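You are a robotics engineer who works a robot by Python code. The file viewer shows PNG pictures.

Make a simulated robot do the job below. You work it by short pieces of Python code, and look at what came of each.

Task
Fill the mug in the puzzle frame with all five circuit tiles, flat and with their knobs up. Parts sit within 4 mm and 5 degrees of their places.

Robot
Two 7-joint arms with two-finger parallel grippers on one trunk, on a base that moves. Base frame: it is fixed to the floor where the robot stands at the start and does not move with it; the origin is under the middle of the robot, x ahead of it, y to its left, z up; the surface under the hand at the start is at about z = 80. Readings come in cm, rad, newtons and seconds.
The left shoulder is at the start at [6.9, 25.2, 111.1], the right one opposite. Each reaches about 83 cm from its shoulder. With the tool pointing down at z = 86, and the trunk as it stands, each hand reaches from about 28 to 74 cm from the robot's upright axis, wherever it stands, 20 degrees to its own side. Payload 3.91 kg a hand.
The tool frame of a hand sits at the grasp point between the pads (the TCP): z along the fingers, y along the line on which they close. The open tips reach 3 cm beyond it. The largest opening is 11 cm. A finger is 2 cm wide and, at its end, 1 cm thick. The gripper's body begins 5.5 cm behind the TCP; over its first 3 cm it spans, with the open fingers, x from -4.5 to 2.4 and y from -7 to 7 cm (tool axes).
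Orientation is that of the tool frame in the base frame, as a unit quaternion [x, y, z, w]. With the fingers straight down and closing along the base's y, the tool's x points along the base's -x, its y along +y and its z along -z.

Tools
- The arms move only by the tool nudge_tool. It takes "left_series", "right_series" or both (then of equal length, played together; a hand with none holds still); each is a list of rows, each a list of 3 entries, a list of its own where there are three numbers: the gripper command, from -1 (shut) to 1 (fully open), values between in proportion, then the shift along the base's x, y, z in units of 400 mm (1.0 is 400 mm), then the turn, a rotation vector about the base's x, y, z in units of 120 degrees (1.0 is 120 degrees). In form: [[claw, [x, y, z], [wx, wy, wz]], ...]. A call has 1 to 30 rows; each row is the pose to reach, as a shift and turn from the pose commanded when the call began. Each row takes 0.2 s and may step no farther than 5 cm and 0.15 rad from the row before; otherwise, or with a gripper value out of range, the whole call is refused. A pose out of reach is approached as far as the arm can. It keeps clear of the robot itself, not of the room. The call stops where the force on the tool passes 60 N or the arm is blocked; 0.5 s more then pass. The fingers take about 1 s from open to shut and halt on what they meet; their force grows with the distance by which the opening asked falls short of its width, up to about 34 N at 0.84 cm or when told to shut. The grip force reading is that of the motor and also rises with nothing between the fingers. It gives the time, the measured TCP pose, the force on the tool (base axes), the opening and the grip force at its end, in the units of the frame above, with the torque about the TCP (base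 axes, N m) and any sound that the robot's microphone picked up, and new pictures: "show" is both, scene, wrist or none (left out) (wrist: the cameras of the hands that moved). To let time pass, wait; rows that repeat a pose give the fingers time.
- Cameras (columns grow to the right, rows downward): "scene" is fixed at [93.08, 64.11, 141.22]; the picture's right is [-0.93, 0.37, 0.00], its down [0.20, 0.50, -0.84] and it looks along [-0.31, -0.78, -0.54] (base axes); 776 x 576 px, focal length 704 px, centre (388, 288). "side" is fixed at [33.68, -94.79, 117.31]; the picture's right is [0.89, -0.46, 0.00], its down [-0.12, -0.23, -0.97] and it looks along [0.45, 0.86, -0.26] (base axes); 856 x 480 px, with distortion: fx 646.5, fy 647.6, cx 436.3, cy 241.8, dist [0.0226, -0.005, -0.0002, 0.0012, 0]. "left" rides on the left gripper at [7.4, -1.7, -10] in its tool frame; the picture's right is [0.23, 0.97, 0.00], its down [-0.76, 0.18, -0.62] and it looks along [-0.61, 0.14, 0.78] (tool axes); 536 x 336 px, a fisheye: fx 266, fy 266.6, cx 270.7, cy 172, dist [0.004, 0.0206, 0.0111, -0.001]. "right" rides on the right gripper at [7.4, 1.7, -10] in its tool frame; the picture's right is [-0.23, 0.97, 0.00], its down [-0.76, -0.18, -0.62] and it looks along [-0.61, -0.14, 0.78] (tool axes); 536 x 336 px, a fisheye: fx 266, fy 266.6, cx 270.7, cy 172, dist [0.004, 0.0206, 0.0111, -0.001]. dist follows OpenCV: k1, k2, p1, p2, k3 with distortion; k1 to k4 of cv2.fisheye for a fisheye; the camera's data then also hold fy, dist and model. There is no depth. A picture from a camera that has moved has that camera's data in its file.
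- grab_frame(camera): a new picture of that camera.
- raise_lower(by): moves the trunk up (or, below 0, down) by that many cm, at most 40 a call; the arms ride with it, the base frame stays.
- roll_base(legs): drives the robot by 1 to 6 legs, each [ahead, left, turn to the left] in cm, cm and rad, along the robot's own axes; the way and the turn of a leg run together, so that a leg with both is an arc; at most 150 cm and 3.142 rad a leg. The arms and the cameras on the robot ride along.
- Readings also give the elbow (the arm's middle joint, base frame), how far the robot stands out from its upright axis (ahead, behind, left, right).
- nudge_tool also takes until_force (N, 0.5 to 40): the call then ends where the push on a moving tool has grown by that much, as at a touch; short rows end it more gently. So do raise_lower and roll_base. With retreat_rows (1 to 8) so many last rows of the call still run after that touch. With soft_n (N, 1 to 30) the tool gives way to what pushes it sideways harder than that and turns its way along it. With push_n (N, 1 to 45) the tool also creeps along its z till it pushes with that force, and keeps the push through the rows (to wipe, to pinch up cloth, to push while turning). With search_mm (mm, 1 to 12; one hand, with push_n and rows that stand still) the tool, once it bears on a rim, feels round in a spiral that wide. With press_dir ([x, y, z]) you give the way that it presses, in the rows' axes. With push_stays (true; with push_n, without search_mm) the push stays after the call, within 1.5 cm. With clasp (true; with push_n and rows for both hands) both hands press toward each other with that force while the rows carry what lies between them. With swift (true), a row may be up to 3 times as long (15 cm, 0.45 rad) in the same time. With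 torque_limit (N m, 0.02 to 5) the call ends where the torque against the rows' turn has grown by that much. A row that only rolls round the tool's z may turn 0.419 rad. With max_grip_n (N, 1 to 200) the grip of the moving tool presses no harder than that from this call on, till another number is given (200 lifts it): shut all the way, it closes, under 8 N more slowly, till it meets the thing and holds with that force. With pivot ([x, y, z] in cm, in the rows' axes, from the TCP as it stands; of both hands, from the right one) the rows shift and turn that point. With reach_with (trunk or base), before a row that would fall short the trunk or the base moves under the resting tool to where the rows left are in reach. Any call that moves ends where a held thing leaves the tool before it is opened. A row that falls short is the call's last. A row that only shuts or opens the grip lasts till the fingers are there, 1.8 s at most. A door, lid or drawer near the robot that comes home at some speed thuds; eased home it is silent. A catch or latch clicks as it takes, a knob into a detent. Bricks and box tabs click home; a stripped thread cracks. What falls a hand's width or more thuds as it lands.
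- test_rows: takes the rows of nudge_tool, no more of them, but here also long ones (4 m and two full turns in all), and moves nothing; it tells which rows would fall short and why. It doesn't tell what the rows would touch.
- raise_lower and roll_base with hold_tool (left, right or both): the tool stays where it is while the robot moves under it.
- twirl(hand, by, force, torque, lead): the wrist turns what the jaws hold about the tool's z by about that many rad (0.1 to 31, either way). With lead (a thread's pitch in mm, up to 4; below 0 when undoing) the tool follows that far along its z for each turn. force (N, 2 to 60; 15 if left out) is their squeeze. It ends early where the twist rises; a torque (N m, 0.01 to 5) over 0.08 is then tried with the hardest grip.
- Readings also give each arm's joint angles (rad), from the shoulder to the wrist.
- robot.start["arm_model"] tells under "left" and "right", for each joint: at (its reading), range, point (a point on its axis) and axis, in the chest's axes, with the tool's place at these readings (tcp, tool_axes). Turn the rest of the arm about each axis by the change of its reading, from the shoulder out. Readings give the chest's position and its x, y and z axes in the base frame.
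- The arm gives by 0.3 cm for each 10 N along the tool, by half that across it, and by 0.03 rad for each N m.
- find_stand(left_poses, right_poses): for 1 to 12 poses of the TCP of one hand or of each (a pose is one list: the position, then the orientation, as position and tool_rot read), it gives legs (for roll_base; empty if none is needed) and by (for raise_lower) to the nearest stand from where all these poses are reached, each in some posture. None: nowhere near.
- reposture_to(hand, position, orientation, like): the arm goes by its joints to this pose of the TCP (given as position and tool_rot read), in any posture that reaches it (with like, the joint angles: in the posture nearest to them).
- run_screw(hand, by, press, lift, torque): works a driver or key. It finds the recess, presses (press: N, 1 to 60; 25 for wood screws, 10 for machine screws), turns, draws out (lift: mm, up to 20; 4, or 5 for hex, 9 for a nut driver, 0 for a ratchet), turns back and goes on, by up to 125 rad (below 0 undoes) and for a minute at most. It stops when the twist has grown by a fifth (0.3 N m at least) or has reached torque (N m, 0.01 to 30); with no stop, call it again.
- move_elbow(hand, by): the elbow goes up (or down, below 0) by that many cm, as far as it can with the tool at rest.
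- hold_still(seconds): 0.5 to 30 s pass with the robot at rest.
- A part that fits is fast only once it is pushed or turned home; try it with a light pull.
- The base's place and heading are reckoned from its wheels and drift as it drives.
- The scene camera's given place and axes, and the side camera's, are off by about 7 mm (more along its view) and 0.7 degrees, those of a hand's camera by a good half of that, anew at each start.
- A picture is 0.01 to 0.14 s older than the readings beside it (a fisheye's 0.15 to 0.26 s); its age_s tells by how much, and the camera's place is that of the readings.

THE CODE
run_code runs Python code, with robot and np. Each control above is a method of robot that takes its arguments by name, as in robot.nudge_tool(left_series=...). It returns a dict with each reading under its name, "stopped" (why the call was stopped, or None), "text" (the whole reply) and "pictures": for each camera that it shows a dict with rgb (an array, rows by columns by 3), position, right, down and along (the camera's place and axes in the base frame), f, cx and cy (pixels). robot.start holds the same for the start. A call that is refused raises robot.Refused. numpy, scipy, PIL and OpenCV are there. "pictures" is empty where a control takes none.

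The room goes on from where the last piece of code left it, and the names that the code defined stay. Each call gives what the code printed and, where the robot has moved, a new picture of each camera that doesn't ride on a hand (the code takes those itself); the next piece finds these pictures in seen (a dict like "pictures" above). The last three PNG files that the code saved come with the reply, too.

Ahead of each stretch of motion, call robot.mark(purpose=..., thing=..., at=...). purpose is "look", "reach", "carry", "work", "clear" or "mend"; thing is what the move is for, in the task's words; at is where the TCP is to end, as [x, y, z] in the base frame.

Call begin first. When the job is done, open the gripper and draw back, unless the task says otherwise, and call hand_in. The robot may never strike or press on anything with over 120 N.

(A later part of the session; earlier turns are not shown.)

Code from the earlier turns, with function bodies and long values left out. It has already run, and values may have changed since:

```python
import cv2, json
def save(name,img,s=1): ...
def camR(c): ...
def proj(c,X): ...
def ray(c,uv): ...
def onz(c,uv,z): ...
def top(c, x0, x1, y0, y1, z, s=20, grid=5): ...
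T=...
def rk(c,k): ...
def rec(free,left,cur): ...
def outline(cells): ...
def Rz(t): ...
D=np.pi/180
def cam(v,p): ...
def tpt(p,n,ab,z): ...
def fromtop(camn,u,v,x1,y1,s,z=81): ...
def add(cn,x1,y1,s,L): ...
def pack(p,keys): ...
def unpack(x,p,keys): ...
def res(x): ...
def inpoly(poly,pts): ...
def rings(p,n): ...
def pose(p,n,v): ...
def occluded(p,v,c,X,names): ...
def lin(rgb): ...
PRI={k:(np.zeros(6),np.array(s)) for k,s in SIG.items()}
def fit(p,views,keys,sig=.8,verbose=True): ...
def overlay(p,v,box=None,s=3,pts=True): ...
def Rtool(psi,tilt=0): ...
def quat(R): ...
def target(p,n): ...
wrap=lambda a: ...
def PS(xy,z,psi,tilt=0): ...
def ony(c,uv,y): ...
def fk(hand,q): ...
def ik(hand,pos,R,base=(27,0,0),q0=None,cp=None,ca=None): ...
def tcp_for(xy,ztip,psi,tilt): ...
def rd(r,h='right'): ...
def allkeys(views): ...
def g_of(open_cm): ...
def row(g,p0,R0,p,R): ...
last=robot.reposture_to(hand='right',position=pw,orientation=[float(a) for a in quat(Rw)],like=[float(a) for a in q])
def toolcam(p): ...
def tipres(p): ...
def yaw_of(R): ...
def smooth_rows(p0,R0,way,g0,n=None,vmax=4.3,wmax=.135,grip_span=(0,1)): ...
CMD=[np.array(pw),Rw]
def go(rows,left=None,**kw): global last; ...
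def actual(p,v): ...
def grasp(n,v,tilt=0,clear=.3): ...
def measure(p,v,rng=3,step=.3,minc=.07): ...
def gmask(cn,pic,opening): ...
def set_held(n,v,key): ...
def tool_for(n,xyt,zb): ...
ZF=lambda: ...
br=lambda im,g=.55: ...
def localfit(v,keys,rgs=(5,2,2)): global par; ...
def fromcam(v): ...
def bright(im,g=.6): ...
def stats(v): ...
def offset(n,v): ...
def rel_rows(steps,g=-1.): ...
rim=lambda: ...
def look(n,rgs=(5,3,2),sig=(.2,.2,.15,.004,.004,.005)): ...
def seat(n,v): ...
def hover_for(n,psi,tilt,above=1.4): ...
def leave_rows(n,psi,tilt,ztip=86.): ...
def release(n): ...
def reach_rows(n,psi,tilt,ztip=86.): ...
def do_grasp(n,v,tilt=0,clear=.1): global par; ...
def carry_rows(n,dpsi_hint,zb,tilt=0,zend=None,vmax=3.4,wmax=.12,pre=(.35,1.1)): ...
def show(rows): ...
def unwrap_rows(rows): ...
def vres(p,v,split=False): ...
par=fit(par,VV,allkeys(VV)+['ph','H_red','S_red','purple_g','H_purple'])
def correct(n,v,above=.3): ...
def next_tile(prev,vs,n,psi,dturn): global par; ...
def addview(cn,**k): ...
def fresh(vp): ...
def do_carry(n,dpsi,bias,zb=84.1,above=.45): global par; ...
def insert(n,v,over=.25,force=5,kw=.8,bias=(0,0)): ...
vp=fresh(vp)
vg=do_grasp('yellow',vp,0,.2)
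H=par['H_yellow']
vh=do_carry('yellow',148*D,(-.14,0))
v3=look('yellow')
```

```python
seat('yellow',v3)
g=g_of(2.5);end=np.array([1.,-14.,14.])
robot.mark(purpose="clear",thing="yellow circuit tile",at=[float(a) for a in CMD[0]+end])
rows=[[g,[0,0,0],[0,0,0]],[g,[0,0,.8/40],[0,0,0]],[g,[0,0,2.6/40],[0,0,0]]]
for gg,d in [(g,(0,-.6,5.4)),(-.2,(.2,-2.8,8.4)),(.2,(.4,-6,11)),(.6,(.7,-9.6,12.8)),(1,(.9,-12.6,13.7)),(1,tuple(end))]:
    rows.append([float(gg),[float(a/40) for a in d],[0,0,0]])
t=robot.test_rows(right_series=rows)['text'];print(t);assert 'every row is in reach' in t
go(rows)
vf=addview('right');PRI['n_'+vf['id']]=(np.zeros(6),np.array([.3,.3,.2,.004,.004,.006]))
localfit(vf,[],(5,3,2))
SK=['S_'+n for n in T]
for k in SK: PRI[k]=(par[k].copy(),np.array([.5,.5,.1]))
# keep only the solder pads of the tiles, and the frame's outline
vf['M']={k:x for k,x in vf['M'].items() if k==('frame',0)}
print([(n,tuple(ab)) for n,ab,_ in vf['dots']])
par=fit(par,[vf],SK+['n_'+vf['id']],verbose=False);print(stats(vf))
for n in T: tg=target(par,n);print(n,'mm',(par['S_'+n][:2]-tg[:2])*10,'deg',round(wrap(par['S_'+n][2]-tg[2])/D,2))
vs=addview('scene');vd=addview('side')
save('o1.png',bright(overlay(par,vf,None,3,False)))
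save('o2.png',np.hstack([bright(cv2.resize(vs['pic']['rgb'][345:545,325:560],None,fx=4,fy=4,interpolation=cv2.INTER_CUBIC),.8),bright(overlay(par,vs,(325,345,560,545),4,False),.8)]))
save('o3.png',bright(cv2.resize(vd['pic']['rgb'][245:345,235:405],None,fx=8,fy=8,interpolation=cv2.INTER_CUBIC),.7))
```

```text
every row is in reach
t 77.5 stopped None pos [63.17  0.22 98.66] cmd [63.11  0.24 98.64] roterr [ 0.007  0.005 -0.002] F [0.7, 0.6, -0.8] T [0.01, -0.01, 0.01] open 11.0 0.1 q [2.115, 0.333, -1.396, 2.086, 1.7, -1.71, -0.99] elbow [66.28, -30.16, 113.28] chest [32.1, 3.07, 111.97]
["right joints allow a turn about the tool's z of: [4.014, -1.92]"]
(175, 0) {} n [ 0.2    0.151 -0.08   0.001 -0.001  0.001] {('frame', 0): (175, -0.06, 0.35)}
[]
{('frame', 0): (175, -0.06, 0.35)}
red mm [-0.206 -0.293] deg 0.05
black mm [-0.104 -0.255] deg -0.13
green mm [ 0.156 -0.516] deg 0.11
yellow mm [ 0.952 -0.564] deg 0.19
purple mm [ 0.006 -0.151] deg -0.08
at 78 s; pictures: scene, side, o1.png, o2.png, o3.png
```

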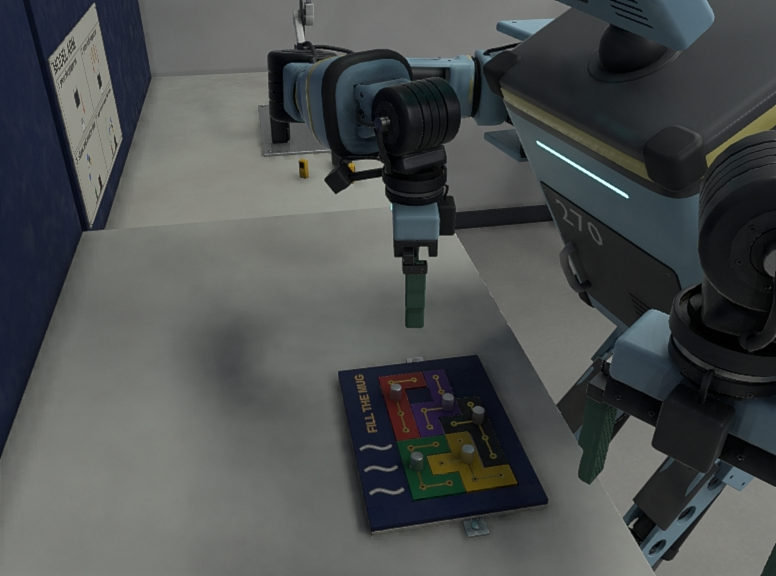

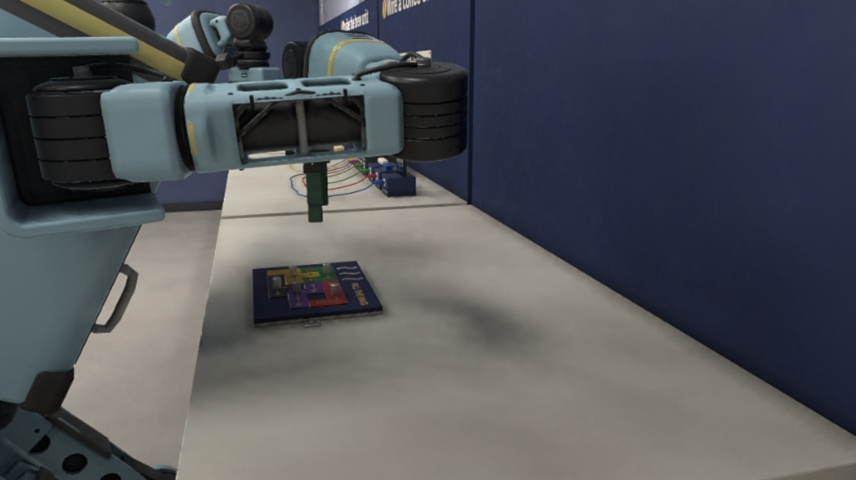

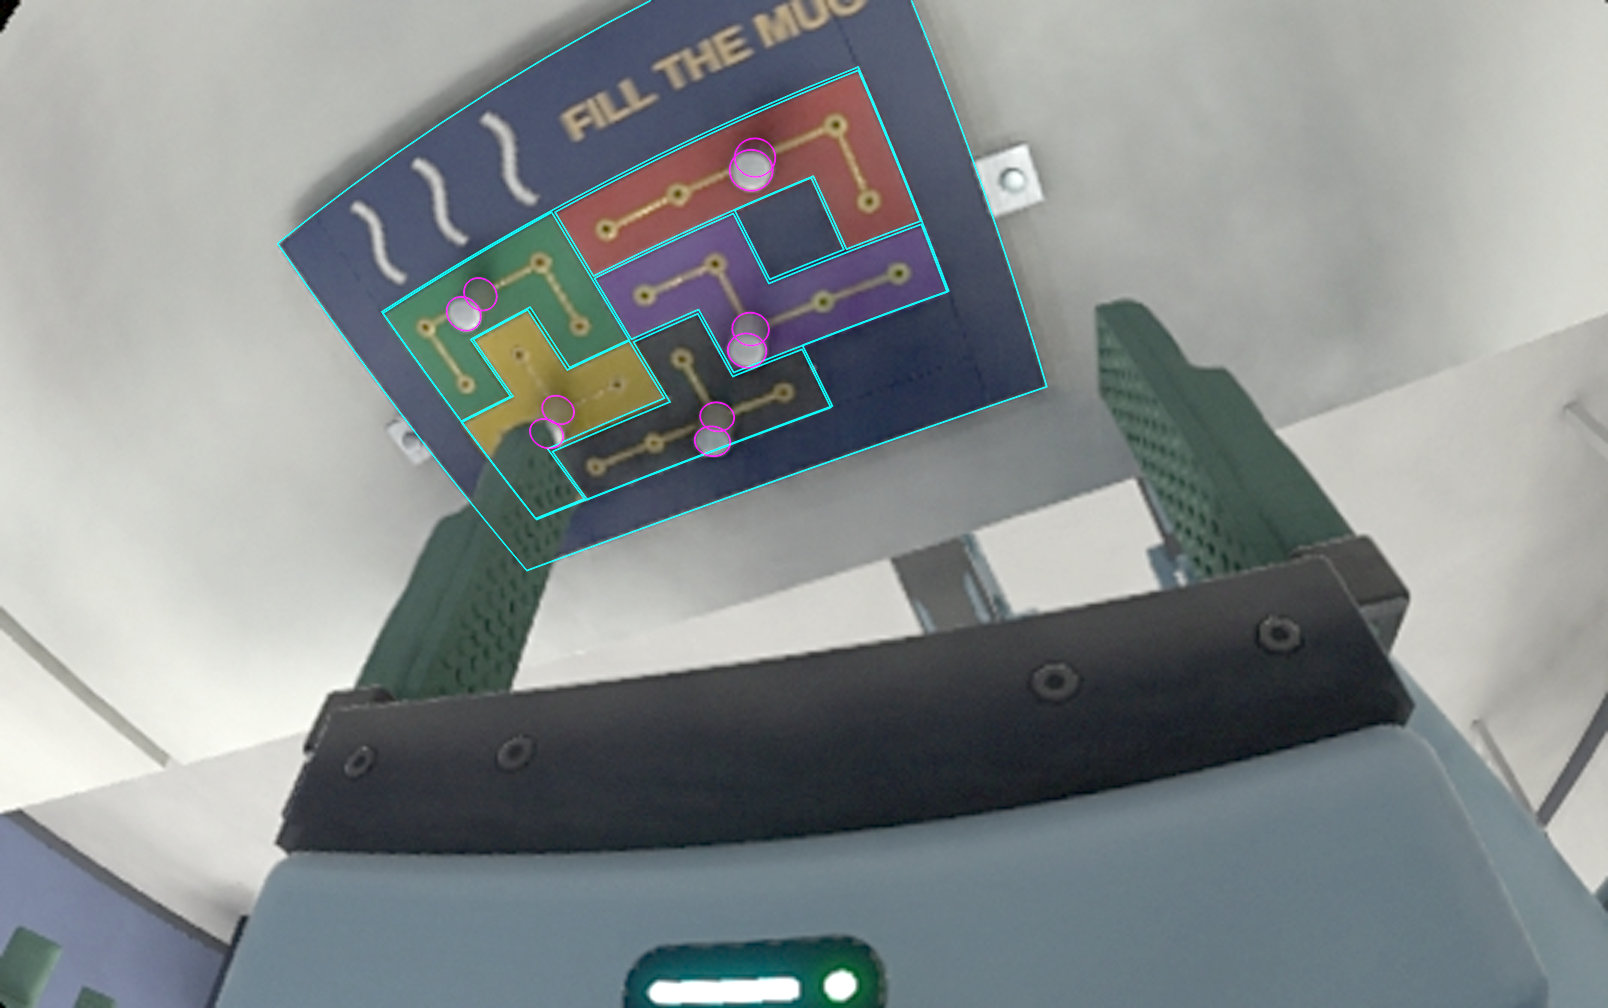

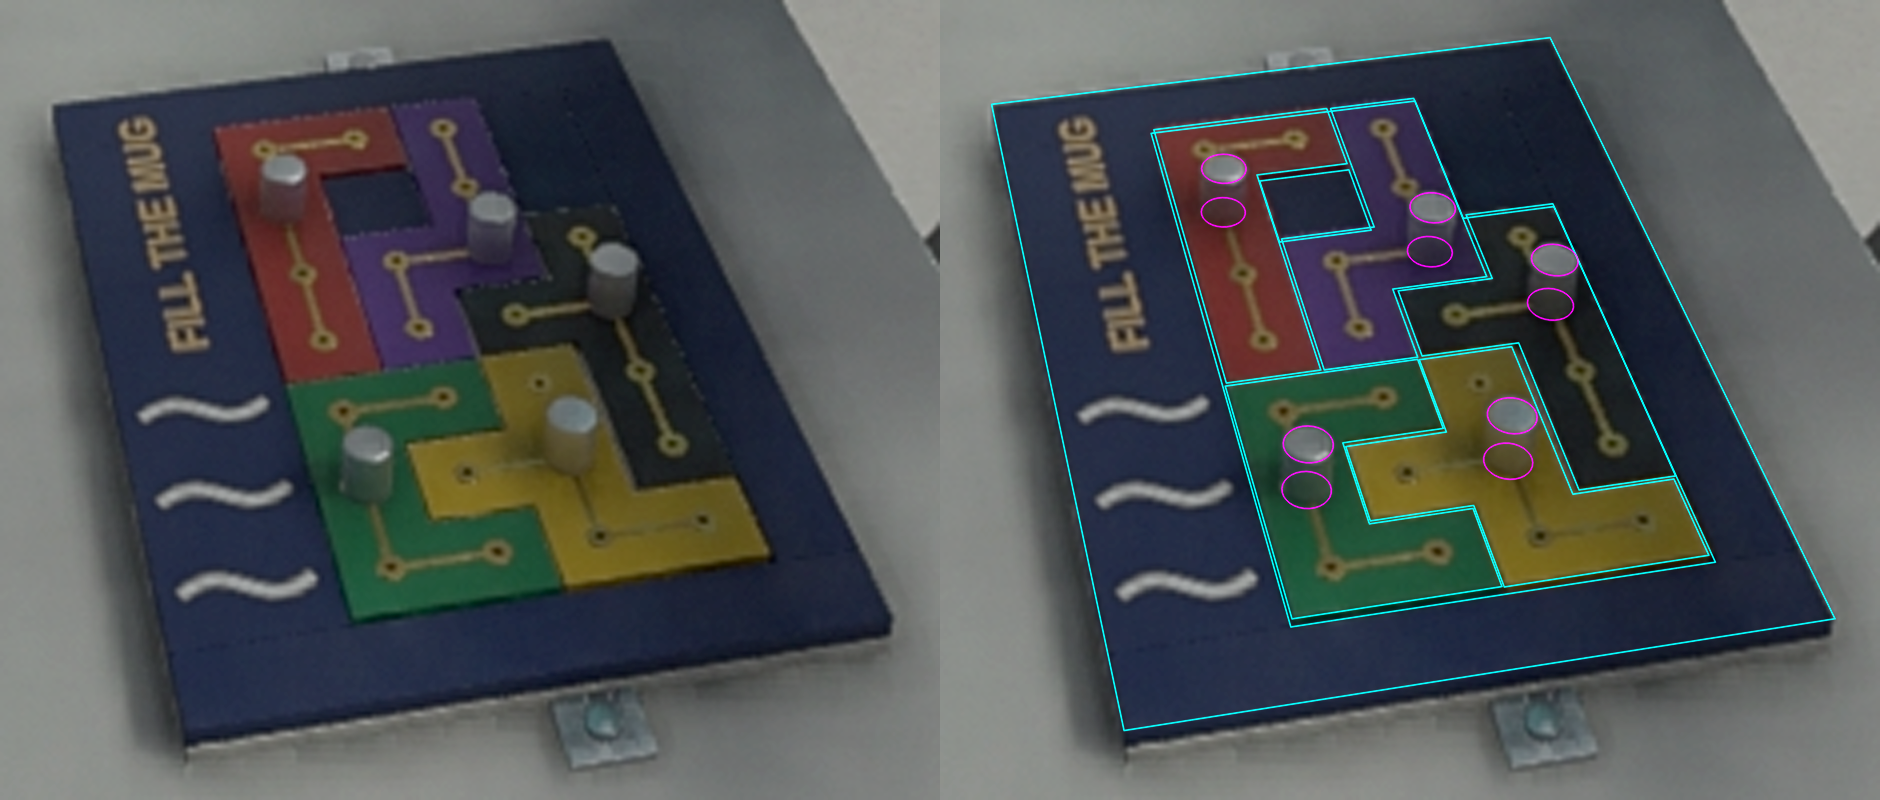

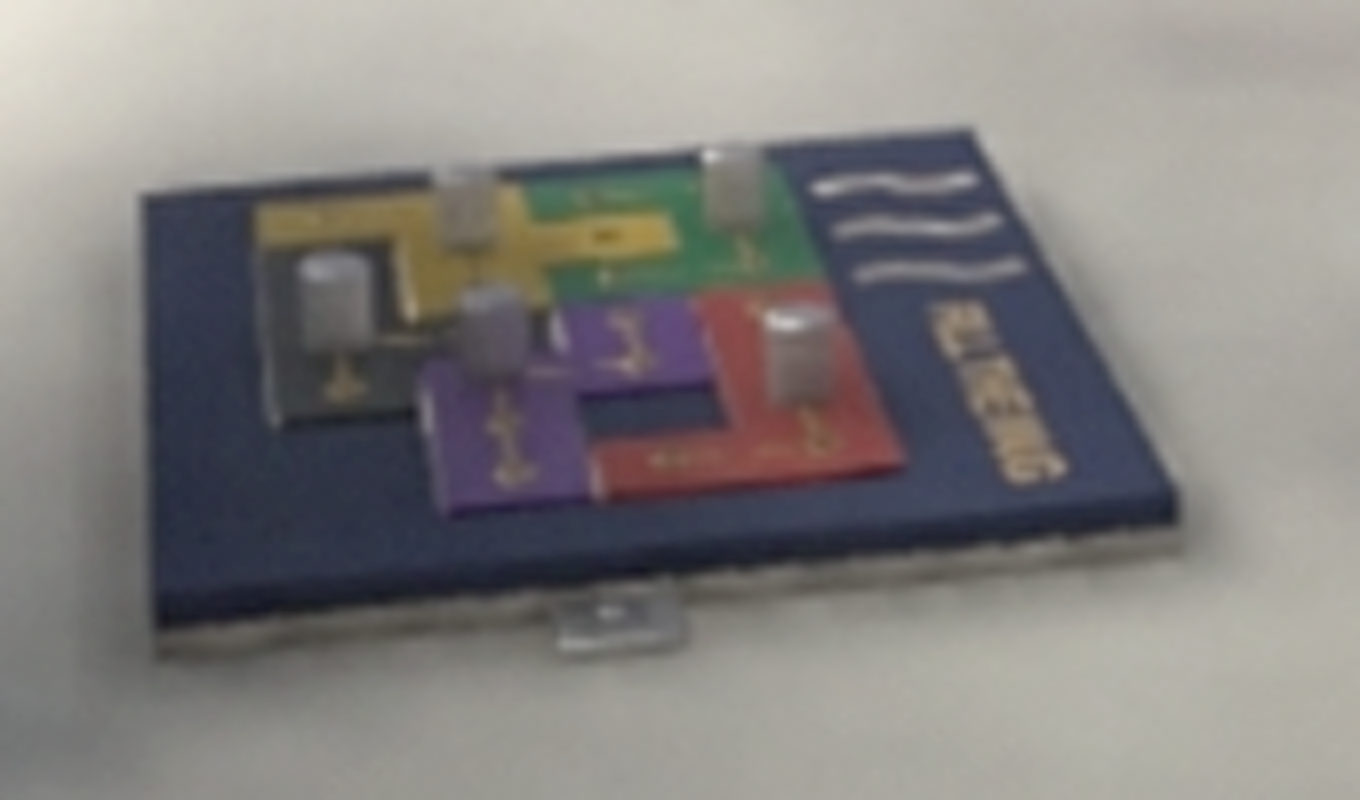

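Request:
hand_in()

```text
Handed in.
```

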